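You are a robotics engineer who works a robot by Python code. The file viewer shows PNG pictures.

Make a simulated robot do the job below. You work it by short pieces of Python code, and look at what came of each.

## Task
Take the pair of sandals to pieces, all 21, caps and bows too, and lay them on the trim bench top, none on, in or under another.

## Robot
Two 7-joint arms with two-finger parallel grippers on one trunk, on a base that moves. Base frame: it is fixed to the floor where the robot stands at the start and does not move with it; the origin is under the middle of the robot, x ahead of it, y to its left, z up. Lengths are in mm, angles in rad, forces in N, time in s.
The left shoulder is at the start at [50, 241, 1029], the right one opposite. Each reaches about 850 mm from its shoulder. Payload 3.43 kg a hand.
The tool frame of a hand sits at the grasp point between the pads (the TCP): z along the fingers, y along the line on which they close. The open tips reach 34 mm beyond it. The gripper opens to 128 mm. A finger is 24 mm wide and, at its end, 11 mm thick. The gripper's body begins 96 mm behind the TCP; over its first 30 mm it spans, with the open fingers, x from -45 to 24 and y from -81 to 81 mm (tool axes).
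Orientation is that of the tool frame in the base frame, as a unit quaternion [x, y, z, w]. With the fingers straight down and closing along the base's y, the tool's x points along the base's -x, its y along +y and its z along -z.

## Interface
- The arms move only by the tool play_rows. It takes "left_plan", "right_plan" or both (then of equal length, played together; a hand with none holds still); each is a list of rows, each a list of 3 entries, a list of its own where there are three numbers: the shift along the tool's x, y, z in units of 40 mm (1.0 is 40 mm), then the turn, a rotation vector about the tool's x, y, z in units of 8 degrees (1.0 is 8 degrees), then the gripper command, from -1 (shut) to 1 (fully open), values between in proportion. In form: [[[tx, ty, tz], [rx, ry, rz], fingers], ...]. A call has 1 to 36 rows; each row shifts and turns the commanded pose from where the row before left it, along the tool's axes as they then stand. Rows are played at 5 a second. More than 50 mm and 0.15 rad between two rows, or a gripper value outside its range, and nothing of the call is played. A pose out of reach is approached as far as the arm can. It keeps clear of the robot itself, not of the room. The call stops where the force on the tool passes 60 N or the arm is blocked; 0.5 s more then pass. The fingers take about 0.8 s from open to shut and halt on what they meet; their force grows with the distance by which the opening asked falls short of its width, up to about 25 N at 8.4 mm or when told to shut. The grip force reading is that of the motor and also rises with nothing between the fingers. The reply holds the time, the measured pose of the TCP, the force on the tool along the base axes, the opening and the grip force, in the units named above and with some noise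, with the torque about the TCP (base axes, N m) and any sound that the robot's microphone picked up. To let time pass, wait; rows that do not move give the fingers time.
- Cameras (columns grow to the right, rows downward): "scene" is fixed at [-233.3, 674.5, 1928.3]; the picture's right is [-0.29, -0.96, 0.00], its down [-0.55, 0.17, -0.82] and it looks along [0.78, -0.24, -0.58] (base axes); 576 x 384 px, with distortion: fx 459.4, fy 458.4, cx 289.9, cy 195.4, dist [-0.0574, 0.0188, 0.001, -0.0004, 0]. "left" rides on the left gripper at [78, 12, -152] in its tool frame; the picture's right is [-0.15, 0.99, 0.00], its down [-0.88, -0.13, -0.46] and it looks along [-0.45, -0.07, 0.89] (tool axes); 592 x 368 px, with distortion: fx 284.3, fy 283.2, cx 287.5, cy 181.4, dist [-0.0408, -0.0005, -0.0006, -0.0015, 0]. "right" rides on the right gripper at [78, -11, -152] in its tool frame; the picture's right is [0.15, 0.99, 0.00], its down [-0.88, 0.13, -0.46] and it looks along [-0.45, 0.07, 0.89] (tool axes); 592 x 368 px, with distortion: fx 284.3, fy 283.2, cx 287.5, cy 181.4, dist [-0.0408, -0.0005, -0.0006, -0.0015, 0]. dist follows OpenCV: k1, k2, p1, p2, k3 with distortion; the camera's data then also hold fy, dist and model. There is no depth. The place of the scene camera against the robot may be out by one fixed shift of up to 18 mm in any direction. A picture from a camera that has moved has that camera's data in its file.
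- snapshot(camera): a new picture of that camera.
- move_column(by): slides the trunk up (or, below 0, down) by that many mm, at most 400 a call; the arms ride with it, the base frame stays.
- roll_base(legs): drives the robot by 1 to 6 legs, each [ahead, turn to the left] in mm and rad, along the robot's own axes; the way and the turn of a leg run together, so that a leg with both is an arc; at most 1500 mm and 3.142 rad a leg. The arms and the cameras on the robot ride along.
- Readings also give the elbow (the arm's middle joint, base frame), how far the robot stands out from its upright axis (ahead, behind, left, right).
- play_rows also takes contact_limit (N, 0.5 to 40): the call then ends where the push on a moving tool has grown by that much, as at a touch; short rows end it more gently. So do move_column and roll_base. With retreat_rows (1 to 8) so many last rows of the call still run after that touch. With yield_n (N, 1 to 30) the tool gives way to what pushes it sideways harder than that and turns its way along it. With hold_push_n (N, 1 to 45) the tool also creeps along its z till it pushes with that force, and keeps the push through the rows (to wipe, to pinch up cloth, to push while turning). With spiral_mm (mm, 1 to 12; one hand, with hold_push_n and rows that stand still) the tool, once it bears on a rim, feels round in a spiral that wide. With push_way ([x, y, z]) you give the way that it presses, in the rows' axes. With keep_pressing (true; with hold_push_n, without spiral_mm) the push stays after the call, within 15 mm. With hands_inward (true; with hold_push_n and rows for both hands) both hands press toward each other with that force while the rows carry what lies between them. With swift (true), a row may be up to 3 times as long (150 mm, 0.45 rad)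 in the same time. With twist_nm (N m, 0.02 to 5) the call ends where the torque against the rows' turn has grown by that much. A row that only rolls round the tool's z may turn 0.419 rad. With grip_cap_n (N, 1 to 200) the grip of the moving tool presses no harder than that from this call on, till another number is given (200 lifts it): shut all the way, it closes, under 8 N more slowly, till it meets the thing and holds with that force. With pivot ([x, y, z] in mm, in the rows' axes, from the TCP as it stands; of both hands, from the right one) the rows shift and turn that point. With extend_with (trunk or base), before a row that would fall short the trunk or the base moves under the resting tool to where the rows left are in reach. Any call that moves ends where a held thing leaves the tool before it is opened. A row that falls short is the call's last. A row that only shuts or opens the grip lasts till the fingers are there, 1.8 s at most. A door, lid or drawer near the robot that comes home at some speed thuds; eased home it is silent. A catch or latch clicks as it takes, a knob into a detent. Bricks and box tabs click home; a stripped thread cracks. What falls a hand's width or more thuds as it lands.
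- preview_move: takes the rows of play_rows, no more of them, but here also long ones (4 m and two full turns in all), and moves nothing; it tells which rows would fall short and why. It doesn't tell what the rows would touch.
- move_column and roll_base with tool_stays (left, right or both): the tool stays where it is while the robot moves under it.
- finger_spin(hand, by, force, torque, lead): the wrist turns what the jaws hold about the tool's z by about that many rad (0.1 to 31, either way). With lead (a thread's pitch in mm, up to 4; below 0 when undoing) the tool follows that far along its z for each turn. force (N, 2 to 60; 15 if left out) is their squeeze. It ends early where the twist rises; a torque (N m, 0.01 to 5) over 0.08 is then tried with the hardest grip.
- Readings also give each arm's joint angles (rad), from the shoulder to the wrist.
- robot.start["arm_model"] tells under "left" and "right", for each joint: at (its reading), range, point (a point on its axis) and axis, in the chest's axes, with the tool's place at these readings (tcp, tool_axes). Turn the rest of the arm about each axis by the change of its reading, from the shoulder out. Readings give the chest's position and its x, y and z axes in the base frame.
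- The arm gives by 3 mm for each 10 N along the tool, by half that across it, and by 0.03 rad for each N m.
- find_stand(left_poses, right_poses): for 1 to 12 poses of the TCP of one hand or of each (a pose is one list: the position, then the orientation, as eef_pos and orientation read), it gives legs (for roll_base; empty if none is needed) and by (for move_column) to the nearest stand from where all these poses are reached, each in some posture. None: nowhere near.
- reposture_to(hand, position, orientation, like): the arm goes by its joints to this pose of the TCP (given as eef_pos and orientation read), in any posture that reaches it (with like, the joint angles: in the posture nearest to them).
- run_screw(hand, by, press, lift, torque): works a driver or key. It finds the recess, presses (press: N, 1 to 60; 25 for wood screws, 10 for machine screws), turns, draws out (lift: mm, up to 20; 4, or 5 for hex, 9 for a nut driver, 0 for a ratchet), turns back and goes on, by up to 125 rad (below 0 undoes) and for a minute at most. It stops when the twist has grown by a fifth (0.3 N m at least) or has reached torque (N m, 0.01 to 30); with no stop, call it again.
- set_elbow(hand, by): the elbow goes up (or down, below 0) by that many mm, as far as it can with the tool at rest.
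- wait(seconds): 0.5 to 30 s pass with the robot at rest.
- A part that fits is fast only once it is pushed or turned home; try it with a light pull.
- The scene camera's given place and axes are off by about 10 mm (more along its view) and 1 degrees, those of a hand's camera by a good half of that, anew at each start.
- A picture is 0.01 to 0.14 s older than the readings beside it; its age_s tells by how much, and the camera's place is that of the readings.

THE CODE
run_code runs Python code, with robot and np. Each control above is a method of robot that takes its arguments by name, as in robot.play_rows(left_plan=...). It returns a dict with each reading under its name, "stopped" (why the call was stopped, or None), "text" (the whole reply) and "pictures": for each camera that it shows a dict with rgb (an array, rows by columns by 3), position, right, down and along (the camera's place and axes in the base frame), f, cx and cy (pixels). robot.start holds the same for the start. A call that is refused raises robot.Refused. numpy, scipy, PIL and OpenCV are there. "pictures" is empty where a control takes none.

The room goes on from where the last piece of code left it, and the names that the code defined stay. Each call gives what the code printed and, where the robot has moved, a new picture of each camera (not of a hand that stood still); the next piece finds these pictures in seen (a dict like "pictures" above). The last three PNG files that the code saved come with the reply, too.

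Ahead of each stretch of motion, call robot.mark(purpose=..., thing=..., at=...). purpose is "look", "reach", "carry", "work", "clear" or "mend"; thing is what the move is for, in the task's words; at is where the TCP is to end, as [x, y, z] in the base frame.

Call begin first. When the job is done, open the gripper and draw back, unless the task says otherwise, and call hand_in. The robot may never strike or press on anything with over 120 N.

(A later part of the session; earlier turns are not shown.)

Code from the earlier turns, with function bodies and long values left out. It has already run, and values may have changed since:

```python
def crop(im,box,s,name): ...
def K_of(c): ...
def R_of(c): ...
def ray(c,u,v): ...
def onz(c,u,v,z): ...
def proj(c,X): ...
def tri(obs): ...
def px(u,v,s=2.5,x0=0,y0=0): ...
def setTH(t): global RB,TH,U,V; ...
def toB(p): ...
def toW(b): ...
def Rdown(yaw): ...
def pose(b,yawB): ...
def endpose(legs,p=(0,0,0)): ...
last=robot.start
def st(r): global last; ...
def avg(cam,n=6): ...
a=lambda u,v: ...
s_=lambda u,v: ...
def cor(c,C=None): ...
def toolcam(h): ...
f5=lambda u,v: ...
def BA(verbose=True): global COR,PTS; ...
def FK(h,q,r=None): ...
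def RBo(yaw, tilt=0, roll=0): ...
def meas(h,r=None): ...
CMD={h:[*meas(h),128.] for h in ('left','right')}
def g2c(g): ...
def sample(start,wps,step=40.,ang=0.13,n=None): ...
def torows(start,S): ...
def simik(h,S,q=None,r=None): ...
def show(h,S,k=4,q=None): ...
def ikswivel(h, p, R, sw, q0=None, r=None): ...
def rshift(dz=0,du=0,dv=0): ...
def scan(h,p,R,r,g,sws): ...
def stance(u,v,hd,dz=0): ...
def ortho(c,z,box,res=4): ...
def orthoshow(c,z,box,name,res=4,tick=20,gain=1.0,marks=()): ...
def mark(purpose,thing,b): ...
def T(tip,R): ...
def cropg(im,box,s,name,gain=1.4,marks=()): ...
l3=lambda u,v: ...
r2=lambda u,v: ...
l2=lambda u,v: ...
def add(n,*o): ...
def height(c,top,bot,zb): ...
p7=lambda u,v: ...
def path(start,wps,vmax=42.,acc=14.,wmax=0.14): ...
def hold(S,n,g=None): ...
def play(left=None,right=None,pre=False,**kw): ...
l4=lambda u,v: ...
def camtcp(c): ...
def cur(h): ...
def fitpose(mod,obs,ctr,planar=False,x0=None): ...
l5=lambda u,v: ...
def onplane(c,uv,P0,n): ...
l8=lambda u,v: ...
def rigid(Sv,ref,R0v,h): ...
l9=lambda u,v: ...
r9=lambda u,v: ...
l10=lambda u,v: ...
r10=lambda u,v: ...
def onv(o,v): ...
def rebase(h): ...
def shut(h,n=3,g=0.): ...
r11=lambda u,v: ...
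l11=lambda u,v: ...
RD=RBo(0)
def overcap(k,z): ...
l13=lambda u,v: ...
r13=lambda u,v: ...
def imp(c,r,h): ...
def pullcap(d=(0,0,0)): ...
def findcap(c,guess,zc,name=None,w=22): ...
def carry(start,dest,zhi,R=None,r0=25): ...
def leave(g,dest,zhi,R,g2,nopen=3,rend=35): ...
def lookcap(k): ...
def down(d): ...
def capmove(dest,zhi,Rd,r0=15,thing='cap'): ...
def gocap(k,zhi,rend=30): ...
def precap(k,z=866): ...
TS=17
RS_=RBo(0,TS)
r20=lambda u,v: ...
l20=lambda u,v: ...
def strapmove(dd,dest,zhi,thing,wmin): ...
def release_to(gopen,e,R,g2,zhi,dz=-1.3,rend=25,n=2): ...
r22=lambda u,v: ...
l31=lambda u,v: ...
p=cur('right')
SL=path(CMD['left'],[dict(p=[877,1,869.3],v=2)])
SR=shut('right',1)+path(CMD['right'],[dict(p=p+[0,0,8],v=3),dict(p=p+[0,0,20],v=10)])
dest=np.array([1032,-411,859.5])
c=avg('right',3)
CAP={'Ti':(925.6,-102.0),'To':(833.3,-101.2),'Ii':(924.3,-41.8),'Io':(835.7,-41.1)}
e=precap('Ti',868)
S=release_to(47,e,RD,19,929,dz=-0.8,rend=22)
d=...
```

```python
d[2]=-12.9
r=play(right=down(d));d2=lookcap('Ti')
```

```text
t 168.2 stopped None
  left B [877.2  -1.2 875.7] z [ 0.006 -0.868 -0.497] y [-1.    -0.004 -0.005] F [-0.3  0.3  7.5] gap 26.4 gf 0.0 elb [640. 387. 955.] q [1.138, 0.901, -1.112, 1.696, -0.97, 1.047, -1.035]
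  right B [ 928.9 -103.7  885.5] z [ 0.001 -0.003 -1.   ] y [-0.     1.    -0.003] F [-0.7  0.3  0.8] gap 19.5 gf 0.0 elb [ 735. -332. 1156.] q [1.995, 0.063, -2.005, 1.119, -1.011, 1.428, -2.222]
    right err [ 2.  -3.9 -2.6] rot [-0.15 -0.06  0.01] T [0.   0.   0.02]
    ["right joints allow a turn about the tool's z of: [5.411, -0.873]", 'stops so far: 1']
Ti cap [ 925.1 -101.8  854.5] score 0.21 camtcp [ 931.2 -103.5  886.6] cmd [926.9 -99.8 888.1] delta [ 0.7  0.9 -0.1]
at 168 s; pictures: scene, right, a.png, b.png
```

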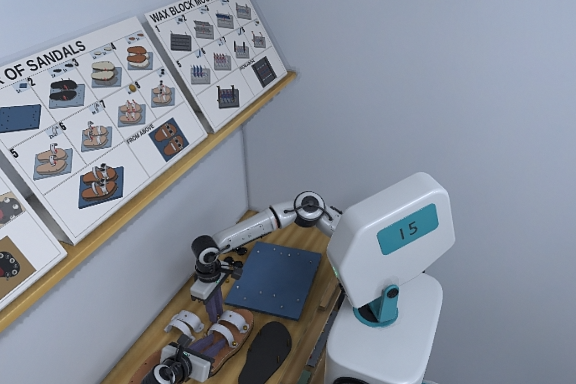

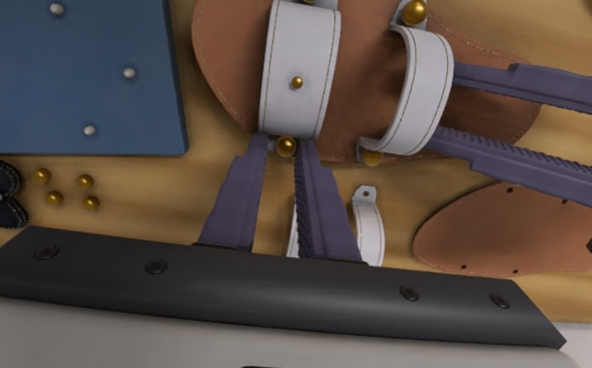

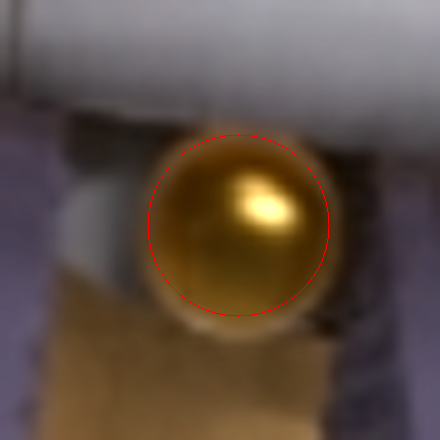

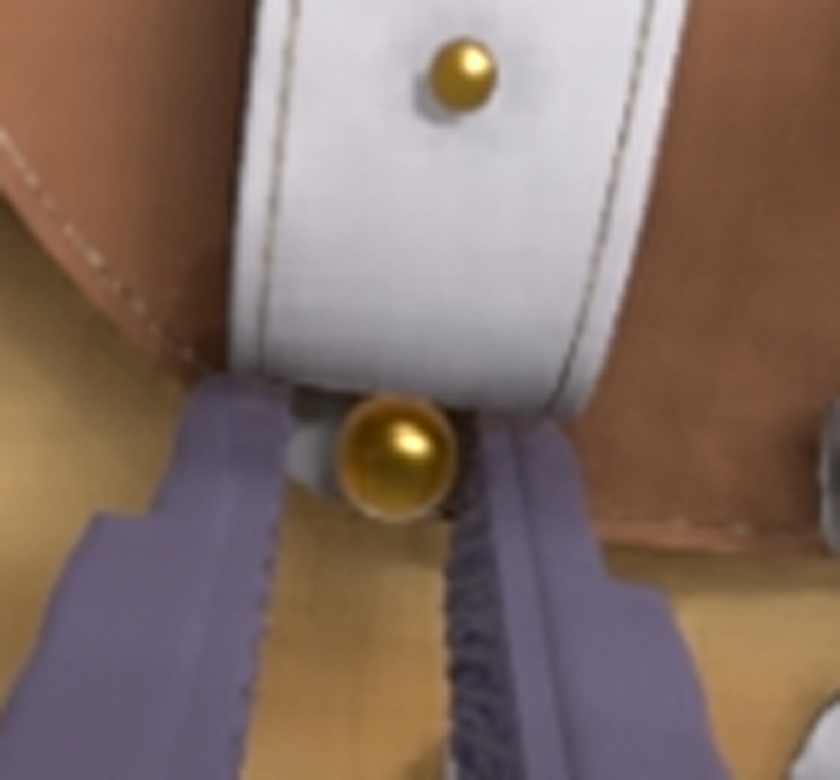

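```python
def capmove(dest,zhi,Rd,r0=15,thing='cap',dl=0.,dv=0.):
    p=cur('right')+[0,dv,0];mark('work',thing,p+[0,0,16])
    kw={}
    if dl: kw['left']=[(toW(cur('left')+[0,0,dl]),CMD['left'][1],CMD['left'][2])]
    r=play(right=[(toW(p),CMD['right'][1],0.)]*3,**kw)
    if not 10.5<r['right_finger_gap']<14.5: return False
    r=play(right=path(CMD['right'],[dict(p=p+[0,0,6],v=3.5),dict(p=p+[0,0,16],v=12)]))
    if r['stopped'] or r['right_finger_gap']<9: return False
    mark('carry',thing,dest)
    r=play(right=path(CMD['right'],[dict(p=[p[0],p[1],zhi+34],r=r0,v=25),dict(p=[dest[0],dest[1],zhi+34],R=Rd,r=55),dict(p=[dest[0],dest[1],dest[2]+9],v=30),dict(p=dest,v=7)]))
    return r['stopped'] is None and r['right_finger_gap']>9
ok=capmove(np.array([1019,-233,858.1]),880,RBo(-4),dl=-1.7,dv=0.7);print(ok)
```

```text
t 169.0 stopped None
  left B [878.1  -1.3 875.6] z [ 0.008 -0.871 -0.491] y [-1.    -0.005 -0.007] F [ 0.   0.3 10.5] gap 26.4 gf 0.0 elb [641. 387. 956.] q [1.131, 0.901, -1.108, 1.695, -0.965, 1.044, -1.044]
  right B [ 927.8 -102.9  885.8] z [ 0.001  0.002 -1.   ] y [-0.     1.     0.002] F [1.3 2.3 0.5] gap 12.1 gf 25.3 elb [ 734. -333. 1152.] q [1.993, 0.065, -2.002, 1.119, -1.011, 1.426, -2.222]
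    left err [ 1.1 -2.3  8. ] rot [-0.6 -0.4  0.3] T [-0.26  0.09  0.  ]
    right err [ 1.  -3.8 -2.3] rot [ 0.1  -0.05  0.01] T [ 0.02 -0.02  0.01]
    ["left joints allow a turn about the tool's z of: [2.094, -4.887]", "right joints allow a turn about the tool's z of: [5.411, -0.873]", 'stops so far: 1']
t 170.1 stopped None
  left B [878.3  -1.3 875.7] z [ 0.008 -0.871 -0.491] y [-1.    -0.005 -0.007] F [-0.5 -0.3 11.6] gap 26.4 gf 0.1 elb [641. 387. 956.] q [1.131, 0.902, -1.108, 1.695, -0.965, 1.044, -1.044]
  right B [ 927.7 -102.4  902.4] z [ 0.003  0.001 -1.   ] y [-0.     1.     0.001] F [-0.3  0.8  0.3] gap 12.1 gf 25.2 elb [ 733. -331. 1163.] q [2.016, 0.059, -1.986, 1.098, -1.0, 1.463, -2.231]
    right err [ 0.8 -3.3 -1.7] rot [ 0.06 -0.15  0.01] T [-0.03  0.03  0.02]
    ["right joints allow a turn about the tool's z of: [5.411, -0.698]", 'heard: pop', 'stops so far: 1']
t 172.2 stopped None
  left B [878.3  -1.3 875.6] z [ 0.007 -0.872 -0.489] y [-1.    -0.005 -0.006] F [-0.1 -1.1 11.8] gap 26.4 gf 0.1 elb [641. 387. 956.] q [1.131, 0.902, -1.108, 1.695, -0.965, 1.044, -1.044]
  right B [1022.6 -234.9  856.2] z [ 0.005 -0.004 -1.   ] y [ 0.067  0.998 -0.004] F [ 0.1 -0.2  0. ] gap 12.1 gf 25.1 elb [ 749. -363. 1103.] q [1.826, 0.159, -2.021, 0.724, -1.103, 1.501, -2.585]
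    right err [ 3.6 -1.9 -1.9] rot [-0.25 -0.26  0.16] T [ 0.02 -0.05  0.03]
    ["right joints allow a turn about the tool's z of: [5.585, -0.349]", 'stops so far: 1']
True
at 172 s; pictures: scene, right
```

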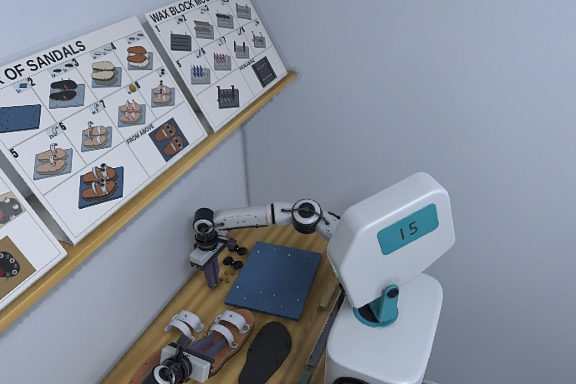

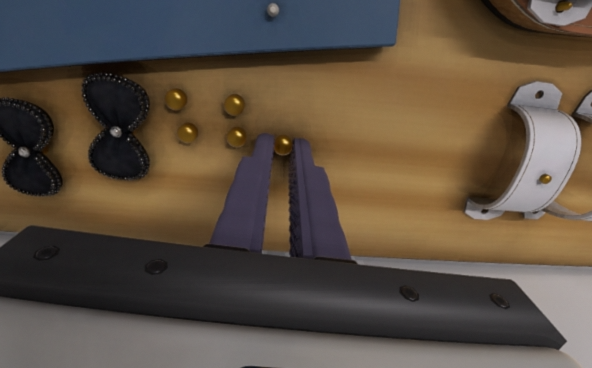

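```python
def precap(k,z=867.5): return np.array([CAP[k][0]+(3 if k[1]=='i' else -11),CAP[k][1]+2,z+33])
d=gocap('To',904)
```

```text
t 176.4 stopped None
  left B [878.3  -1.3 875.7] z [ 0.007 -0.872 -0.489] y [-1.    -0.005 -0.006] F [-0.2  0.5 11.9] gap 26.4 gf 0.1 elb [642. 383. 952.] q [1.138, 0.902, -1.107, 1.695, -0.963, 1.047, -1.037]
  right B [ 824.1 -100.9  899. ] z [ 0.004  0.    -1.   ] y [-0.  1.  0.] F [ 0.3 -0.1  0.8] gap 19.0 gf 0.1 elb [ 707. -372. 1197.] q [2.164, 0.199, -1.969, 1.614, -0.984, 1.325, -1.92]
    right err [ 1.8 -1.7 -1.5] rot [ 0.01 -0.26  0.01] T [-0.01 -0.01  0.  ]
    ["right joints allow a turn about the tool's z of: [5.411, -1.222]", 'stops so far: 1']
To cap [ 832.8 -102.5  854.5] score 0.26 camtcp [ 826.5 -101.3  900.6] cmd [822.3 -99.2 900.5] delta [ -0.3  -2.  -14.1]
at 176 s; pictures: scene, right, a.png, b.png
```

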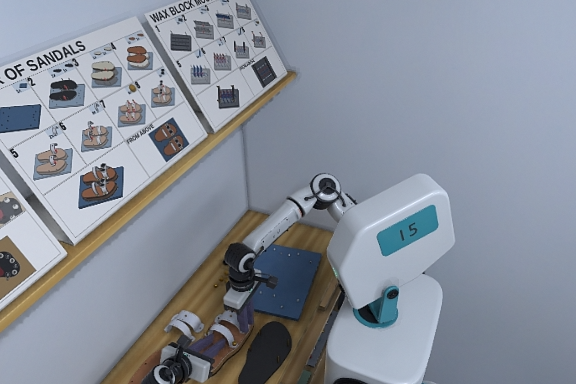

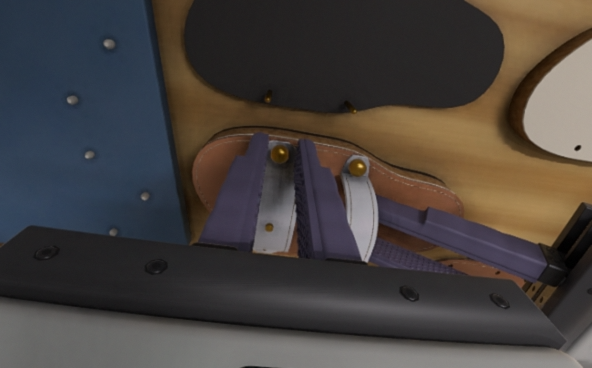

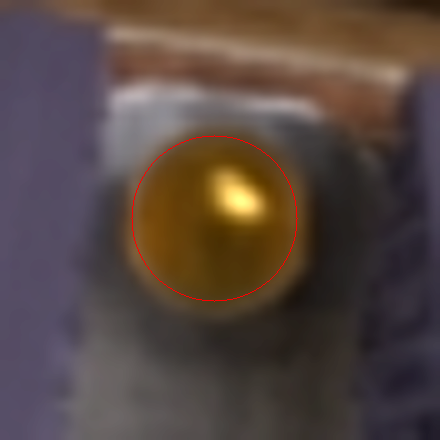

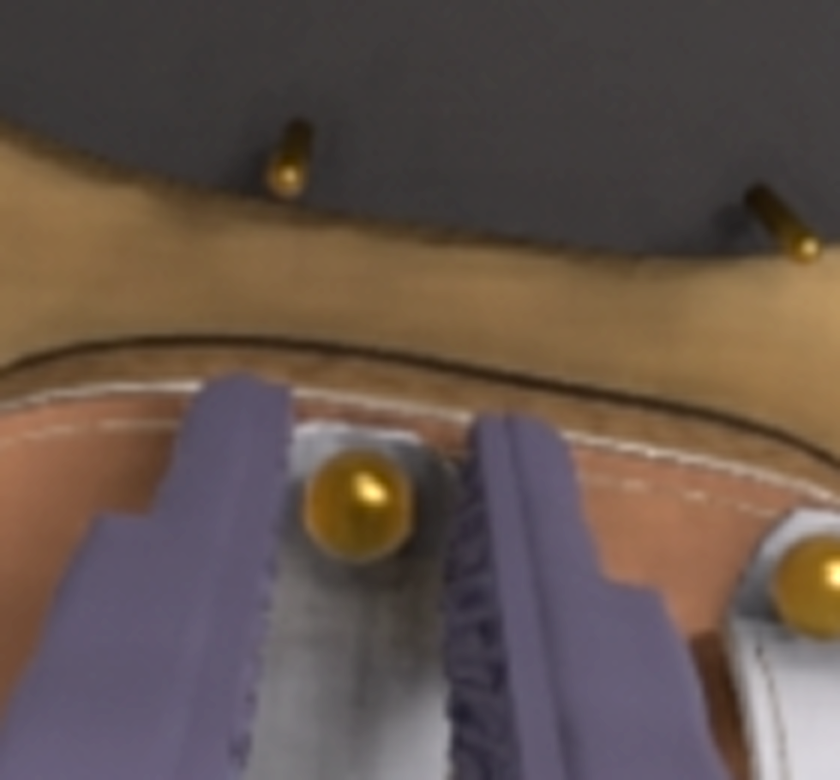

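```python
def seat(k,d,zt=886.2):
    zm=toB(last['right_eef_pos'])[2];c=avg('right',3);zc=toB(camtcp(c)[0])[2]
    d=np.array(d);d[2]=zt-(zm+zc)/2
    r=play(right=down(d));d2=lookcap(k)
    z=(toB(last['right_eef_pos'])[2]+886.5-d2[2])/2
    print('z',z)
    return r['stopped'] is None and abs(d2[0])<2 and abs(d2[1])<2 and 885<z<887.6 and r['right_contact_force'][2]<3,d2
ok,d2=seat('To',d)
if ok: ok=capmove(np.array([984,-233,858.1]),903,RBo(-4),dv=d2[1]*0.7);print(ok)
```

```text
t 177.1 stopped None
  left B [878.3  -1.3 875.7] z [ 0.007 -0.872 -0.489] y [-1.    -0.005 -0.006] F [-0.4  1.2 12. ] gap 26.4 gf 0.0 elb [642. 383. 952.] q [1.138, 0.902, -1.107, 1.696, -0.963, 1.047, -1.037]
  right B [ 822.1 -104.3  884.6] z [ 0.003  0.003 -1.   ] y [-0.     1.     0.003] F [-0.6  1.4  1.3] gap 18.9 gf 0.1 elb [ 709. -373. 1192.] q [2.145, 0.204, -1.983, 1.639, -1.009, 1.295, -1.906]
    right err [ 0.1 -3.1 -2.3] rot [ 0.16 -0.2   0.01] T [0.   0.01 0.02]
    ["right joints allow a turn about the tool's z of: [5.411, -1.222]", 'stops so far: 1']
To cap [ 832.1 -102.3  854.5] score 0.24 camtcp [ 825.  -103.2  886.6] cmd [ 822.  -101.2  886.9] delta [ 0.5  0.2 -0.1]
z 885.6221215518781
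t 178.3 stopped None
  left B [878.4  -1.1 875.7] z [ 0.007 -0.872 -0.489] y [-1.    -0.005 -0.006] F [-0.1  0.6 11.3] gap 26.4 gf 0.1 elb [642. 383. 952.] q [1.138, 0.902, -1.107, 1.695, -0.963, 1.047, -1.037]
  right B [ 822.3 -104.1  884.7] z [ 0.006  0.004 -1.   ] y [-0.002  1.     0.004] F [0.1 2.1 2. ] gap 12.2 gf 25.4 elb [ 710. -377. 1195.] q [2.147, 0.206, -1.981, 1.642, -1.011, 1.292, -1.904]
    right err [ 0.3 -3.1 -2.2] rot [ 0.22 -0.35  0.12] T [ 0.06 -0.04  0.03]
    ["right joints allow a turn about the tool's z of: [5.411, -1.222]", 'stops so far: 1']
t 179.3 stopped None
  left B [878.3  -1.3 875.7] z [ 0.007 -0.872 -0.489] y [-1.    -0.005 -0.006] F [-0.  -0.1 11.7] gap 26.4 gf 0.1 elb [642. 383. 952.] q [1.138, 0.902, -1.107, 1.695, -0.963, 1.047, -1.037]
  right B [ 823.8 -103.4  900. ] z [ 0.001  0.002 -1.   ] y [-0.005  1.     0.002] F [-0.1  0.2  0.2] gap 12.2 gf 25.0 elb [ 704. -371. 1198.] q [2.178, 0.202, -1.979, 1.62, -0.97, 1.319, -1.929]
    right err [ 1.9 -2.4 -2.9] rot [ 0.1  -0.05  0.27] T [-0.01  0.02  0.03]
    ["right joints allow a turn about the tool's z of: [5.411, -1.222]", 'heard: pop', 'stops so far: 1']
t 182.1 stopped None
  left B [878.3  -1.3 875.7] z [ 0.007 -0.872 -0.489] y [-1.    -0.005 -0.006] F [ 0.3 -0.  11.3] gap 26.4 gf 0.1 elb [642. 383. 952.] q [1.136, 0.902, -1.107, 1.695, -0.963, 1.047, -1.037]
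  right B [ 986.  -235.2  855.8] z [ 0.004 -0.002 -1.   ] y [ 0.067  0.998 -0.002] F [ 0.3  0.3 -0.2] gap 12.2 gf 25.2 elb [ 737. -398. 1123.] q [1.922, 0.281, -2.073, 1.037, -1.075, 1.421, -2.44]
    right err [ 2.  -2.2 -2.3] rot [-0.1  -0.21  0.16] T [-0.02  0.04  0.  ]
    ["right joints allow a turn about the tool's z of: [5.585, -0.524]", 'stops so far: 1']
True
at 182 s; pictures: scene, right, a.png, b.png
```

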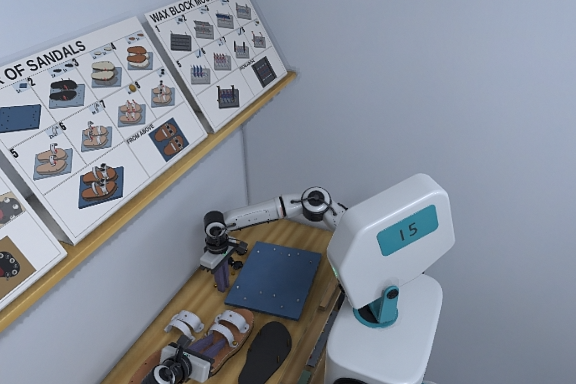

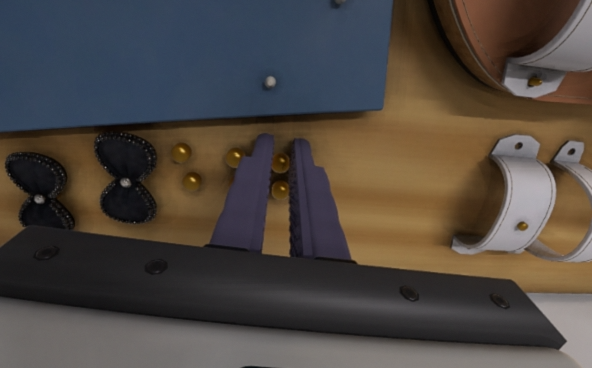

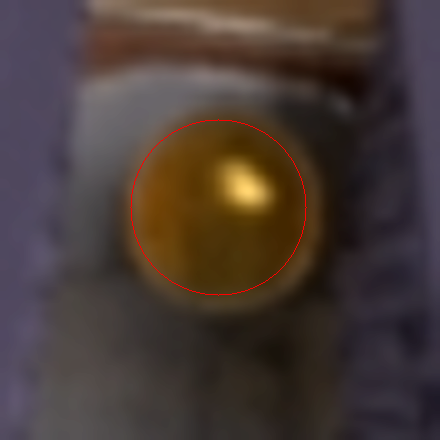

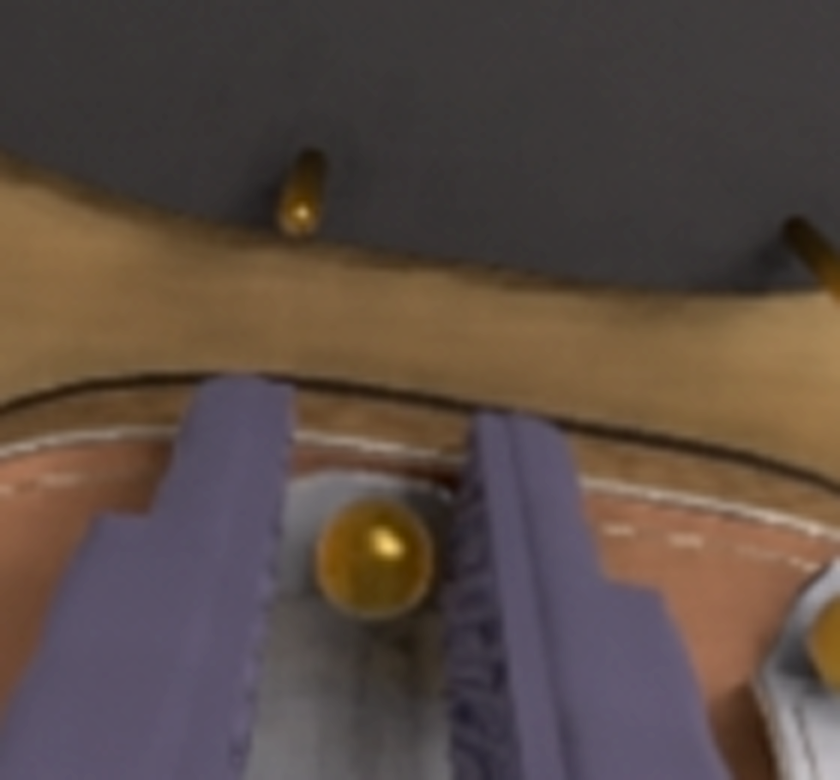

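```python
CAP['Ii']=(923.6,-42.5);CAP['Io']=(834.8,-42.2)
d=gocap('Ii',895)
```

```text
t 185.2 stopped None
  left B [878.3  -1.3 875.7] z [ 0.007 -0.872 -0.489] y [-1.    -0.005 -0.006] F [-0.8  0.4 11.5] gap 26.4 gf 0.0 elb [638. 384. 955.] q [1.14, 0.902, -1.107, 1.696, -0.963, 1.049, -1.033]
  right B [924.8 -42.5 899.6] z [ 0.001 -0.003 -1.   ] y [ 0.004  1.    -0.003] F [ 0.5 -1.4 -0.2] gap 19.1 gf 0.1 elb [ 731. -271. 1145.] q [1.983, -0.129, -1.979, 0.899, -0.969, 1.496, -2.22]
    right err [-1.8 -2.  -0.9] rot [-0.15 -0.06 -0.24] T [ 0.01 -0.01 -0.02]
    ["right joints allow a turn about the tool's z of: [3.142, -0.698]", 'stops so far: 1']
Ii cap [922.6 -42.9 854.5] score 0.19 camtcp [927.1 -42.2 900. ] cmd [926.6 -40.5 900.5] delta [  2.3  -1.4 -13.5]
at 185 s; pictures: scene, right, a.png, b.png
```

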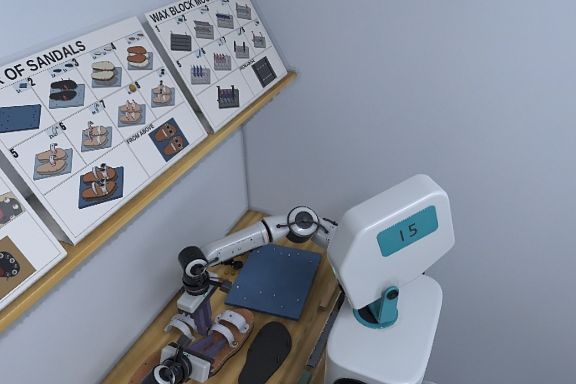

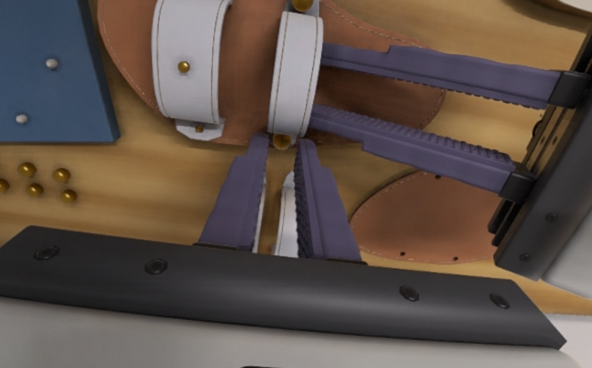

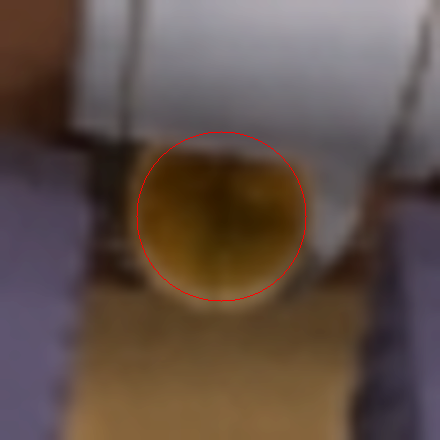

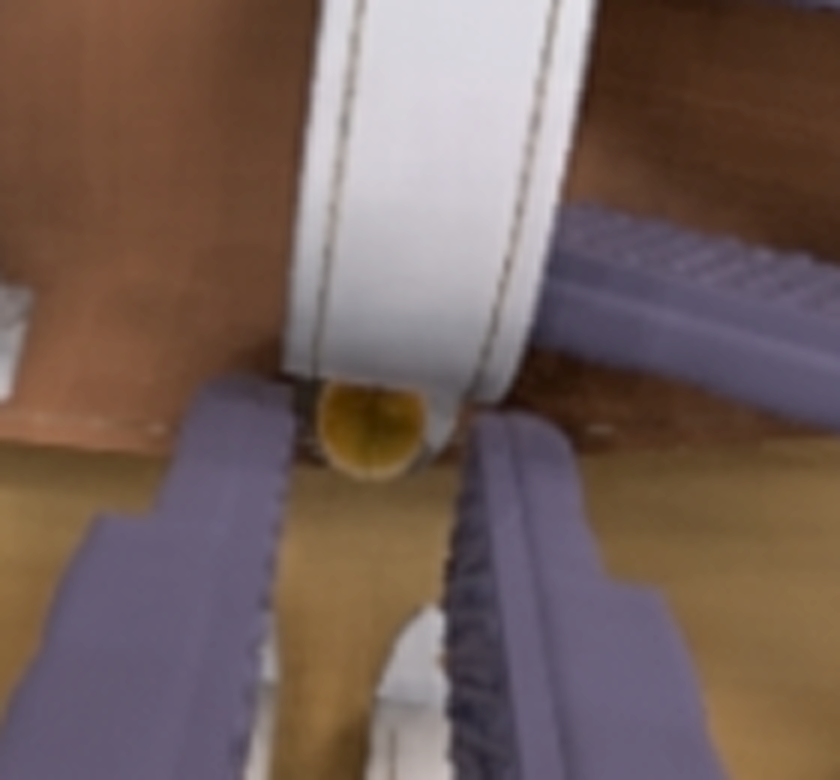

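```python
ok,d2=seat('Ii',d,886.5);print(ok)
```

```text
t 186.1 stopped None
  left B [878.3  -1.3 875.7] z [ 0.007 -0.872 -0.489] y [-1.    -0.005 -0.006] F [-0.5 -1.1 11. ] gap 26.4 gf 0.0 elb [638. 384. 955.] q [1.14, 0.902, -1.107, 1.696, -0.963, 1.049, -1.033]
  right B [929.3 -43.9 885.4] z [ 0.002 -0.001 -1.   ] y [ 0.004  1.    -0.001] F [0.  0.3 0.3] gap 19.1 gf 0.0 elb [ 736. -271. 1136.] q [1.958, -0.129, -1.986, 0.895, -0.981, 1.478, -2.225]
    right err [ 0.4 -2.  -1.8] rot [-0.05 -0.1  -0.24] T [ 0.01  0.01 -0.03]
    ["right joints allow a turn about the tool's z of: [3.316, -0.698]", 'stops so far: 1']
Ii cap [923.1 -43.8 854.5] score 0.2 camtcp [931.8 -44.6 887.2] cmd [928.9 -41.9 887.2] delta [-1.9  0.  -0.7]
z 886.2772453790482
True
at 186 s; pictures: scene, right, a.png, b.png
```

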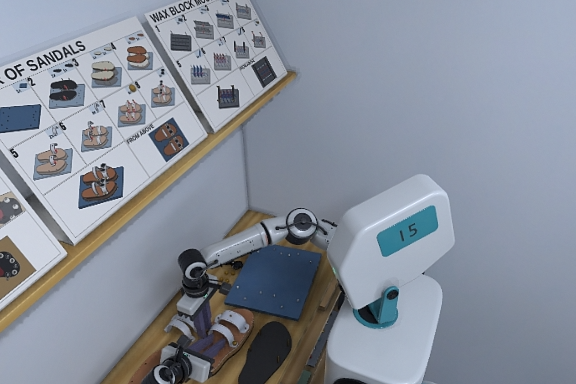

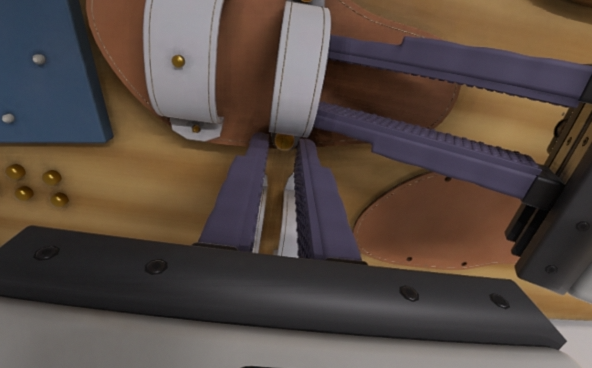

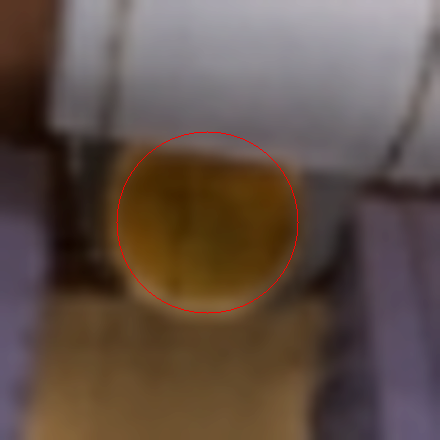

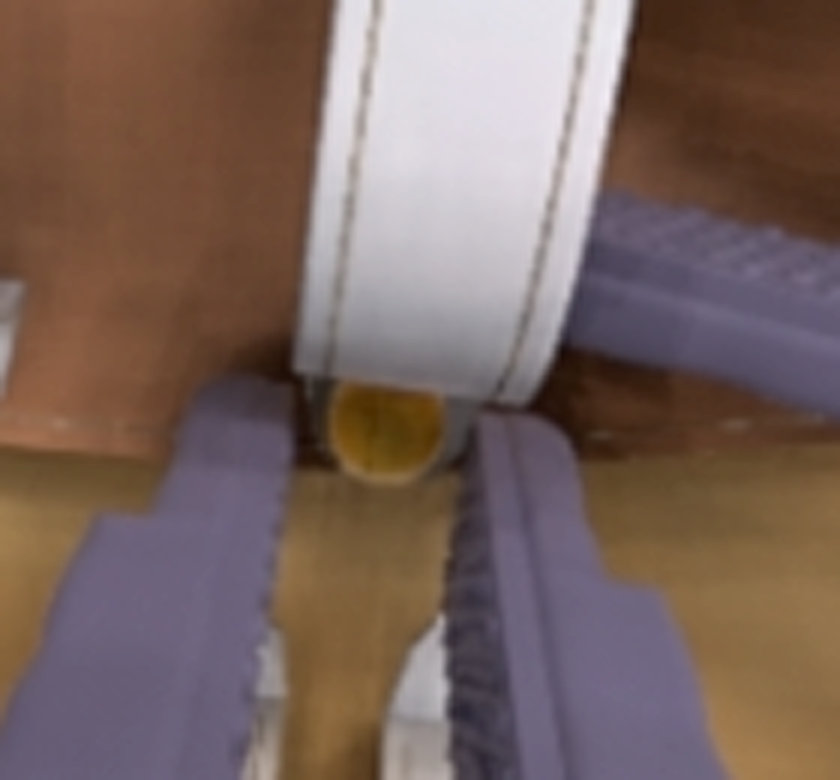

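```python
def capmove(dest,zhi,Rd,r0=15,thing='cap',dd=(0,0,0)):
    p=cur('right')+dd;mark('work',thing,p+[0,0,16])
    r=play(right=[(toW(p),CMD['right'][1],0.)]*3)
    if not 10.5<r['right_finger_gap']<14.5: return False
    r=play(right=path(CMD['right'],[dict(p=p+[0,0,6],v=3.5),dict(p=p+[0,0,16],v=12)]))
    if r['stopped'] or r['right_finger_gap']<9: return False
    mark('carry',thing,dest)
    r=play(right=path(CMD['right'],[dict(p=[p[0],p[1],zhi+34],r=r0,v=25),dict(p=[dest[0],dest[1],zhi+34],R=Rd,r=55),dict(p=[dest[0],dest[1],dest[2]+9],v=30),dict(p=dest,v=7)]))
    return r['stopped'] is None and r['right_finger_gap']>9
ok=capmove(np.array([1019,-202,858.1]),897,RBo(-4),dd=(-1.5,0,0));print(ok)
```

```text
t 186.8 stopped None
  left B [878.2  -1.2 875.7] z [ 0.007 -0.872 -0.489] y [-1.    -0.005 -0.006] F [-0.6 -0.1 11. ] gap 26.4 gf 0.0 elb [638. 384. 955.] q [1.14, 0.902, -1.107, 1.696, -0.963, 1.047, -1.033]
  right B [930.1 -43.4 885. ] z [ 0.004  0.    -1.   ] y [-0.007  1.     0.   ] F [0.4 1.5 0.2] gap 12.1 gf 24.8 elb [ 731. -272. 1138.] q [1.958, -0.126, -1.984, 0.901, -0.984, 1.475, -2.231]
    right err [ 2.7 -1.5 -2.2] rot [ 0.01 -0.26  0.37] T [ 0.02 -0.02  0.  ]
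    ["right joints allow a turn about the tool's z of: [3.316, -0.698]", 'stops so far: 1']
t 187.8 stopped None
  left B [878.1  -1.4 875.7] z [ 0.007 -0.872 -0.489] y [-1.    -0.005 -0.006] F [ 0.5  0.2 11.7] gap 26.4 gf 0.0 elb [638. 384. 955.] q [1.14, 0.902, -1.105, 1.698, -0.963, 1.047, -1.033]
  right B [929.8 -42.6 900.9] z [ 0.004  0.    -1.   ] y [-0.007  1.     0.   ] F [-1.2 -0.4  0.3] gap 12.1 gf 24.9 elb [ 726. -268. 1144.] q [1.977, -0.134, -1.97, 0.874, -0.976, 1.51, -2.241]
    right err [ 2.4 -0.7 -2.3] rot [ 0.01 -0.26  0.37] T [ 0.04 -0.    0.  ]
    ["right joints allow a turn about the tool's z of: [3.316, -0.698]", 'heard: pop', 'stops so far: 1']
t 190.5 stopped None
  left B [878.   -1.4 875.7] z [ 0.007 -0.872 -0.489] y [-1.    -0.005 -0.006] F [ 0.7 -0.5 11.9] gap 26.4 gf 0.1 elb [637. 387. 954.] q [1.133, 0.902, -1.108, 1.696, -0.965, 1.044, -1.04]
  right B [1018.7 -204.   857.2] z [-0.     0.004 -1.   ] y [0.071 0.997 0.004] F [-0.6  0.2 -0.7] gap 12.1 gf 25.7 elb [ 746. -337. 1103.] q [1.824, 0.084, -2.035, 0.677, -1.066, 1.504, -2.555]
    right err [-0.3 -2.  -0.9] rot [ 0.26  0.   -0.09] T [0.   0.03 0.  ]
    ["right joints allow a turn about the tool's z of: [5.585, -0.349]", 'stops so far: 1']
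True
at 190 s; pictures: scene, right
```

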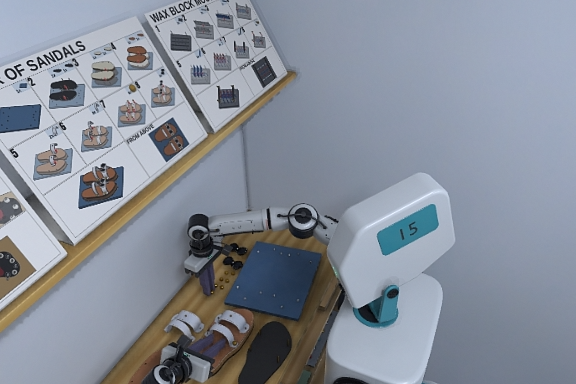

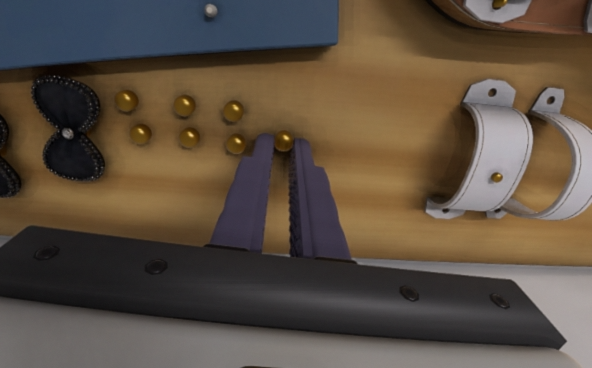

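```python
def gocap(k,zhi,rend=30,dz=0):
    e=precap(k);mark('reach','cap',e-[0,0,13]);p=cur('right')+[0,0,dz];R=CMD['right'][1]
    S=([(toW(p),R,0.)] if dz else [])+[(toW(p),R,22.)]*2
    S+=path(S[-1],[dict(p=p+[0,0,18],v=14),dict(p=[p[0],p[1],zhi+34],r=45),dict(p=[e[0],e[1],zhi+34],R=RD,g=19,r=rend),dict(p=e,v=25)])
    r=play(right=S);return lookcap(k)
CAP['Io']=(834.2,-43.5)
d=gocap('Io',922,dz=-1.7)
```

```text
t 194.7 stopped None
  left B [877.9  -1.5 875.7] z [ 0.007 -0.872 -0.489] y [-1.    -0.005 -0.006] F [ 0.3 -0.  11.1] gap 26.4 gf 0.0 elb [640. 385. 952.] q [1.136, 0.902, -1.107, 1.696, -0.965, 1.045, -1.037]
  right B [824.5 -46.3 898.7] z [ 0.004  0.    -1.   ] y [-0.  1.  0.] F [ 0.2 -0.5 -0.1] gap 19.0 gf 0.1 elb [ 713. -319. 1190.] q [2.14, 0.03, -1.948, 1.459, -0.949, 1.333, -1.902]
    right err [ 1.3 -4.8 -1.8] rot [ 0.01 -0.26  0.01] T [0. 0. 0.]
    ["right joints allow a turn about the tool's z of: [3.142, -1.222]", 'stops so far: 1']
Io cap [834.2 -44.4 854.5] score 0.26 camtcp [826.7 -46.3 899.4] cmd [823.2 -41.5 900.5] delta [  0.9   1.2 -12.9]
at 195 s; pictures: scene, right, a.png, b.png
```

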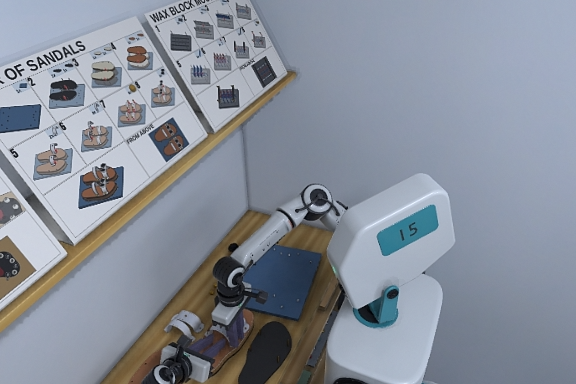

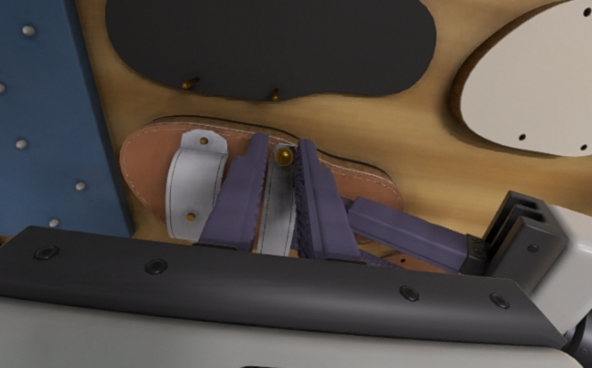

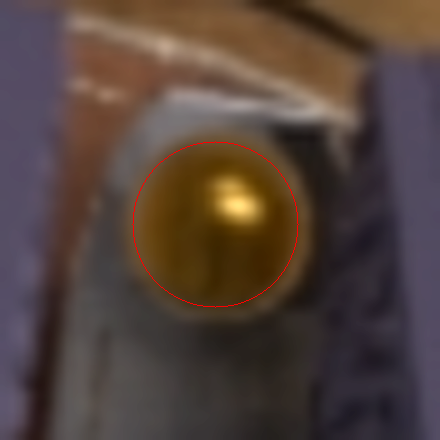

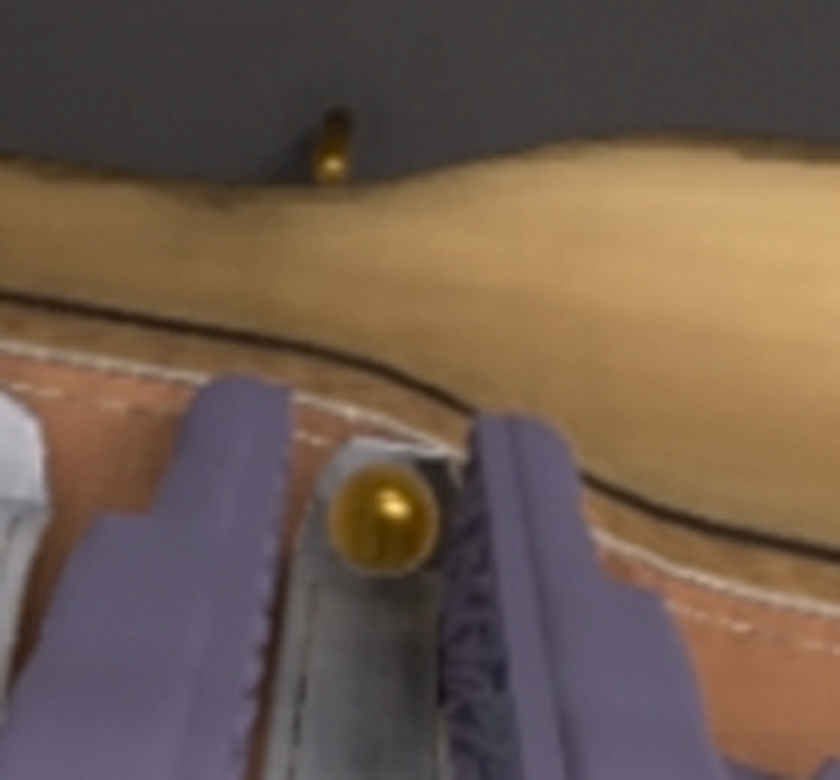

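```python
d=np.array([0.5,0.2,0.])
ok,d2=seat('Io',d,886.6)
if ok: ok=capmove(np.array([984,-202,857.6]),921,RBo(-4),dd=(0,d2[1]*0.6,0));print(ok)
```

```text
t 195.6 stopped None
  left B [877.9  -1.5 875.7] z [ 0.007 -0.872 -0.489] y [-1.    -0.005 -0.006] F [ 0.5 -0.2 12.2] gap 26.4 gf 0.0 elb [640. 385. 952.] q [1.136, 0.902, -1.107, 1.696, -0.965, 1.045, -1.037]
  right B [823.7 -44.1 887.6] z [ 0.004  0.    -1.   ] y [-0.  1.  0.] F [-0.2  0.4 -0.6] gap 19.0 gf 0.1 elb [ 715. -316. 1187.] q [2.122, 0.023, -1.958, 1.466, -0.965, 1.312, -1.892]
    right err [ 0.  -2.8 -0.4] rot [ 0.01 -0.26  0.01] T [0.01 0.01 0.02]
    ["right joints allow a turn about the tool's z of: [2.967, -1.222]", 'stops so far: 1']
Io cap [834.9 -44.1 854.5] score 0.24 camtcp [826.7 -44.3 889.3] cmd [823.7 -41.3 888. ] delta [ 1.7 -0.5 -2.8]
z 888.4553246060774
at 196 s; pictures: scene, right, a.png, b.png
```

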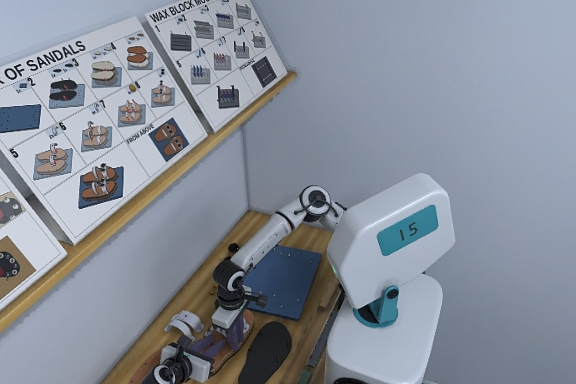

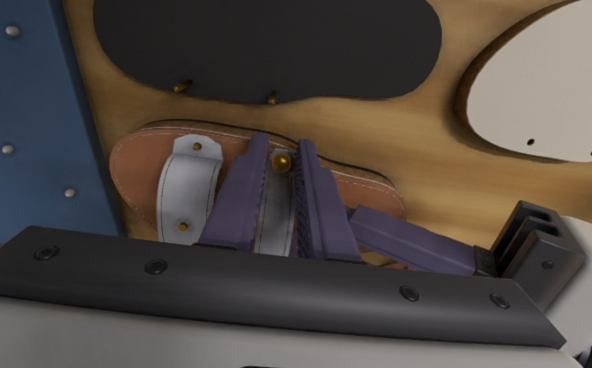

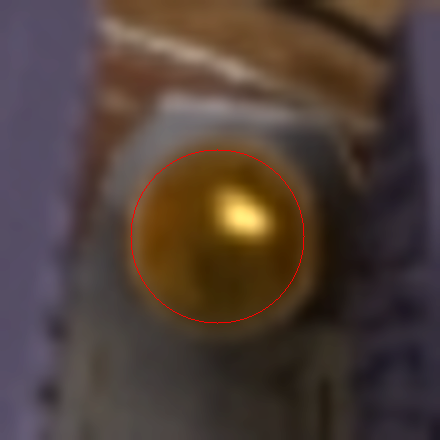

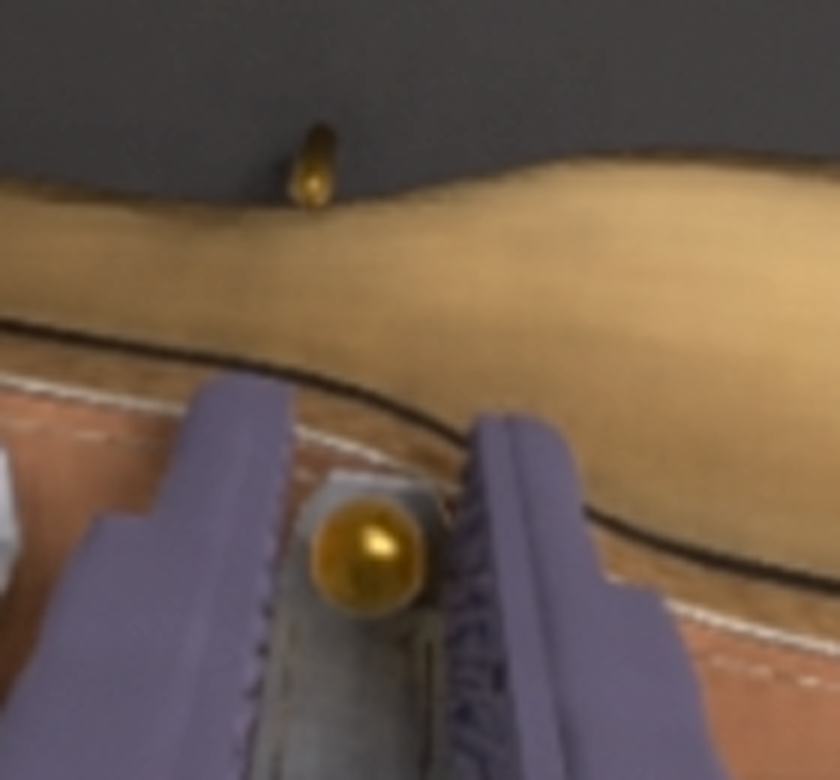

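```python
def capmove(dest,zhi,Rd,r0=15,thing='cap',dd=(0,0,0),lead=0):
    p=cur('right')+dd;mark('work',thing,p+[0,0,16])
    r=play(right=[(toW(p),CMD['right'][1],CMD['right'][2])]*lead+[(toW(p),CMD['right'][1],0.)]*3)
    if not 10.5<r['right_finger_gap']<14.5: return False
    r=play(right=path(CMD['right'],[dict(p=p+[0,0,6],v=3.5),dict(p=p+[0,0,16],v=12)]))
    if r['stopped'] or r['right_finger_gap']<9: return False
    mark('carry',thing,dest)
    r=play(right=path(CMD['right'],[dict(p=[p[0],p[1],zhi+34],r=r0,v=25),dict(p=[dest[0],dest[1],zhi+34],R=Rd,r=55),dict(p=[dest[0],dest[1],dest[2]+9],v=30),dict(p=dest,v=7)]))
    return r['stopped'] is None and r['right_finger_gap']>9
ok=capmove(np.array([985,-202,857.6]),921,RBo(-4),dd=(0.8,-0.3,-1.9),lead=1);print(ok)
```

```text
t 196.9 stopped None
  left B [877.9  -1.4 875.6] z [ 0.007 -0.872 -0.489] y [-1.    -0.005 -0.006] F [-0.6 -0.4 11.3] gap 26.4 gf 0.1 elb [640. 385. 952.] q [1.136, 0.902, -1.107, 1.696, -0.965, 1.045, -1.037]
  right B [825.6 -43.8 885.6] z [ 0.007  0.001 -1.   ] y [-0.005  1.     0.001] F [1.1 1.2 0.7] gap 12.4 gf 25.6 elb [ 718. -316. 1185.] q [2.119, 0.023, -1.96, 1.464, -0.97, 1.309, -1.894]
    right err [ 1.1 -2.2 -0.5] rot [ 0.07 -0.41  0.27] T [ 0.03 -0.01  0.01]
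    ["right joints allow a turn about the tool's z of: [2.967, -1.222]", 'stops so far: 1']
t 197.9 stopped None
  left B [877.8  -1.6 875.7] z [ 0.007 -0.872 -0.489] y [-1.    -0.005 -0.006] F [-1.  -0.1 11.1] gap 26.4 gf 0.1 elb [640. 385. 952.] q [1.136, 0.902, -1.107, 1.696, -0.965, 1.045, -1.037]
  right B [825.5 -44.2 900.3] z [ 0.007  0.001 -1.   ] y [-0.002  1.     0.001] F [ 0.4 -0.4 -0.4] gap 12.4 gf 24.7 elb [ 713. -318. 1190.] q [2.135, 0.026, -1.941, 1.449, -0.955, 1.342, -1.901]
    right err [ 1.  -2.6 -1.8] rot [ 0.07 -0.41  0.12] T [ 0.01  0.02 -0.02]
    ["right joints allow a turn about the tool's z of: [2.967, -1.222]", 'heard: pop', 'stops so far: 1']
t 201.0 stopped None
  left B [878.   -1.4 875.7] z [ 0.007 -0.872 -0.489] y [-1.    -0.005 -0.006] F [-0.5 -0.  11.3] gap 26.4 gf 0.0 elb [639. 382. 951.] q [1.138, 0.902, -1.107, 1.698, -0.963, 1.047, -1.033]
  right B [ 986.6 -205.6  855.4] z [-0.001 -0.002 -1.   ] y [ 0.068  0.998 -0.002] F [ 0.3 -0.3 -0.7] gap 12.4 gf 24.9 elb [ 741. -375. 1125.] q [1.906, 0.204, -2.054, 0.983, -1.066, 1.433, -2.412]
    right err [ 1.6 -3.6 -2.2] rot [-0.1   0.05  0.12] T [-0.    0.04  0.02]
    ["right joints allow a turn about the tool's z of: [5.585, -0.524]", 'stops so far: 1']
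True
at 201 s; pictures: scene, right
```

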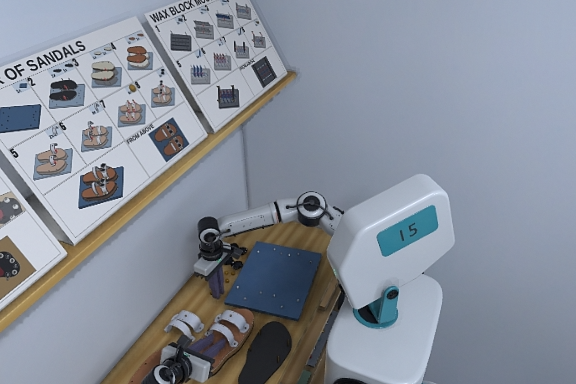

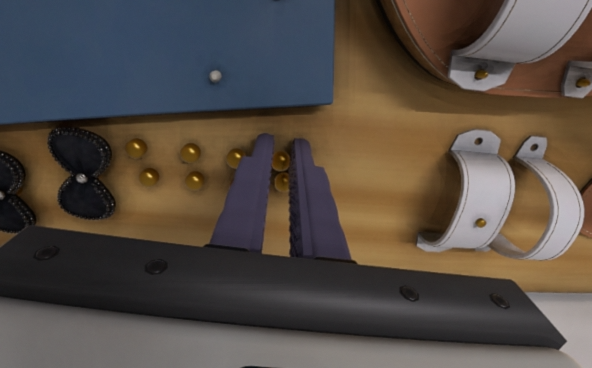

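```python
cr=avg('right',4)
orthoshow(cor(cr),821,(880,1110,-300,10),'a.png',res=3.3,tick=20,gain=1.4)
print(np.round(toB(onz(cor(cr),332.5,103,832)),1), TS)
```

```text
[ 952.1 -174.4  832. ] 17
at 201 s; pictures: a.png
```

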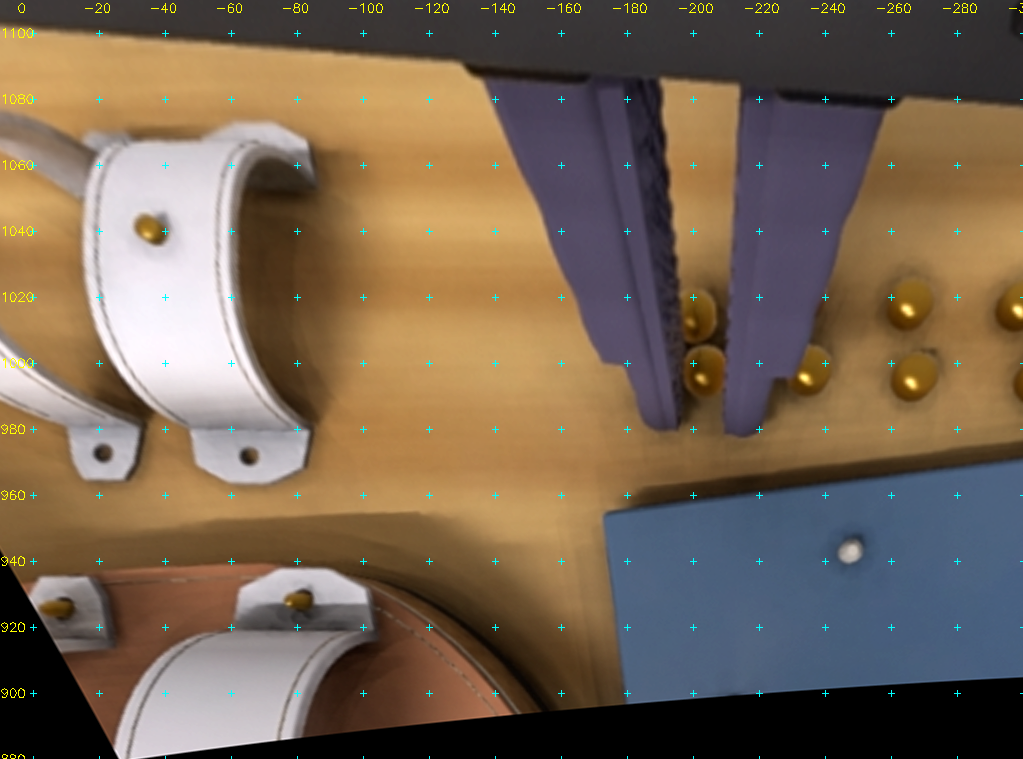

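```python
e=T([875.5,-101,899],RS_);mark('reach','toe strap',e-[0,0,27])
p=cur('right');S=shut('right',2,22.)
S+=path(S[-1],[dict(p=p+[0,0,18],v=14),dict(p=[p[0],p[1],945],r=45),dict(p=[e[0],e[1],945],R=RS_,g=46,r=12),dict(p=e,v=20)])
if play(right=S,pre=True):
    r=play(right=S)
    cr=avg('right',4);t,Rm=camtcp(cr);print('tip',np.round(toB(t+34*Rm[:,2]),1))
    orthoshow(cor(cr),882,(810,940,-170,-20),'a.png',res=6,tick=20,gain=1.2)
```

```text
11 rows: every row is in reach
t 204.1 stopped None
  left B [878.   -1.6 875.7] z [ 0.007 -0.872 -0.489] y [-1.    -0.005 -0.006] F [-0.7 -0.5 11.5] gap 26.4 gf 0.1 elb [639. 384. 953.] q [1.136, 0.902, -1.107, 1.696, -0.963, 1.045, -1.037]
  right B [ 867.  -104.6  929.2] z [ 0.292  0.003 -0.956] y [0.    1.    0.003] F [-0.8  0.3  0.4] gap 45.9 gf 0.0 elb [ 686. -375. 1225.] q [2.281, 0.208, -2.009, 1.698, -1.185, 1.199, -1.813]
    right err [ 1.4 -3.6 -2.3] rot [ 0.19  0.01 -0.01] T [-0.03 -0.03 -0.01]
    ["right joints allow a turn about the tool's z of: [5.236, -1.222]", 'stops so far: 1']
tip [ 878.6 -104.7  897. ]
at 204 s; pictures: scene, right, a.png
```

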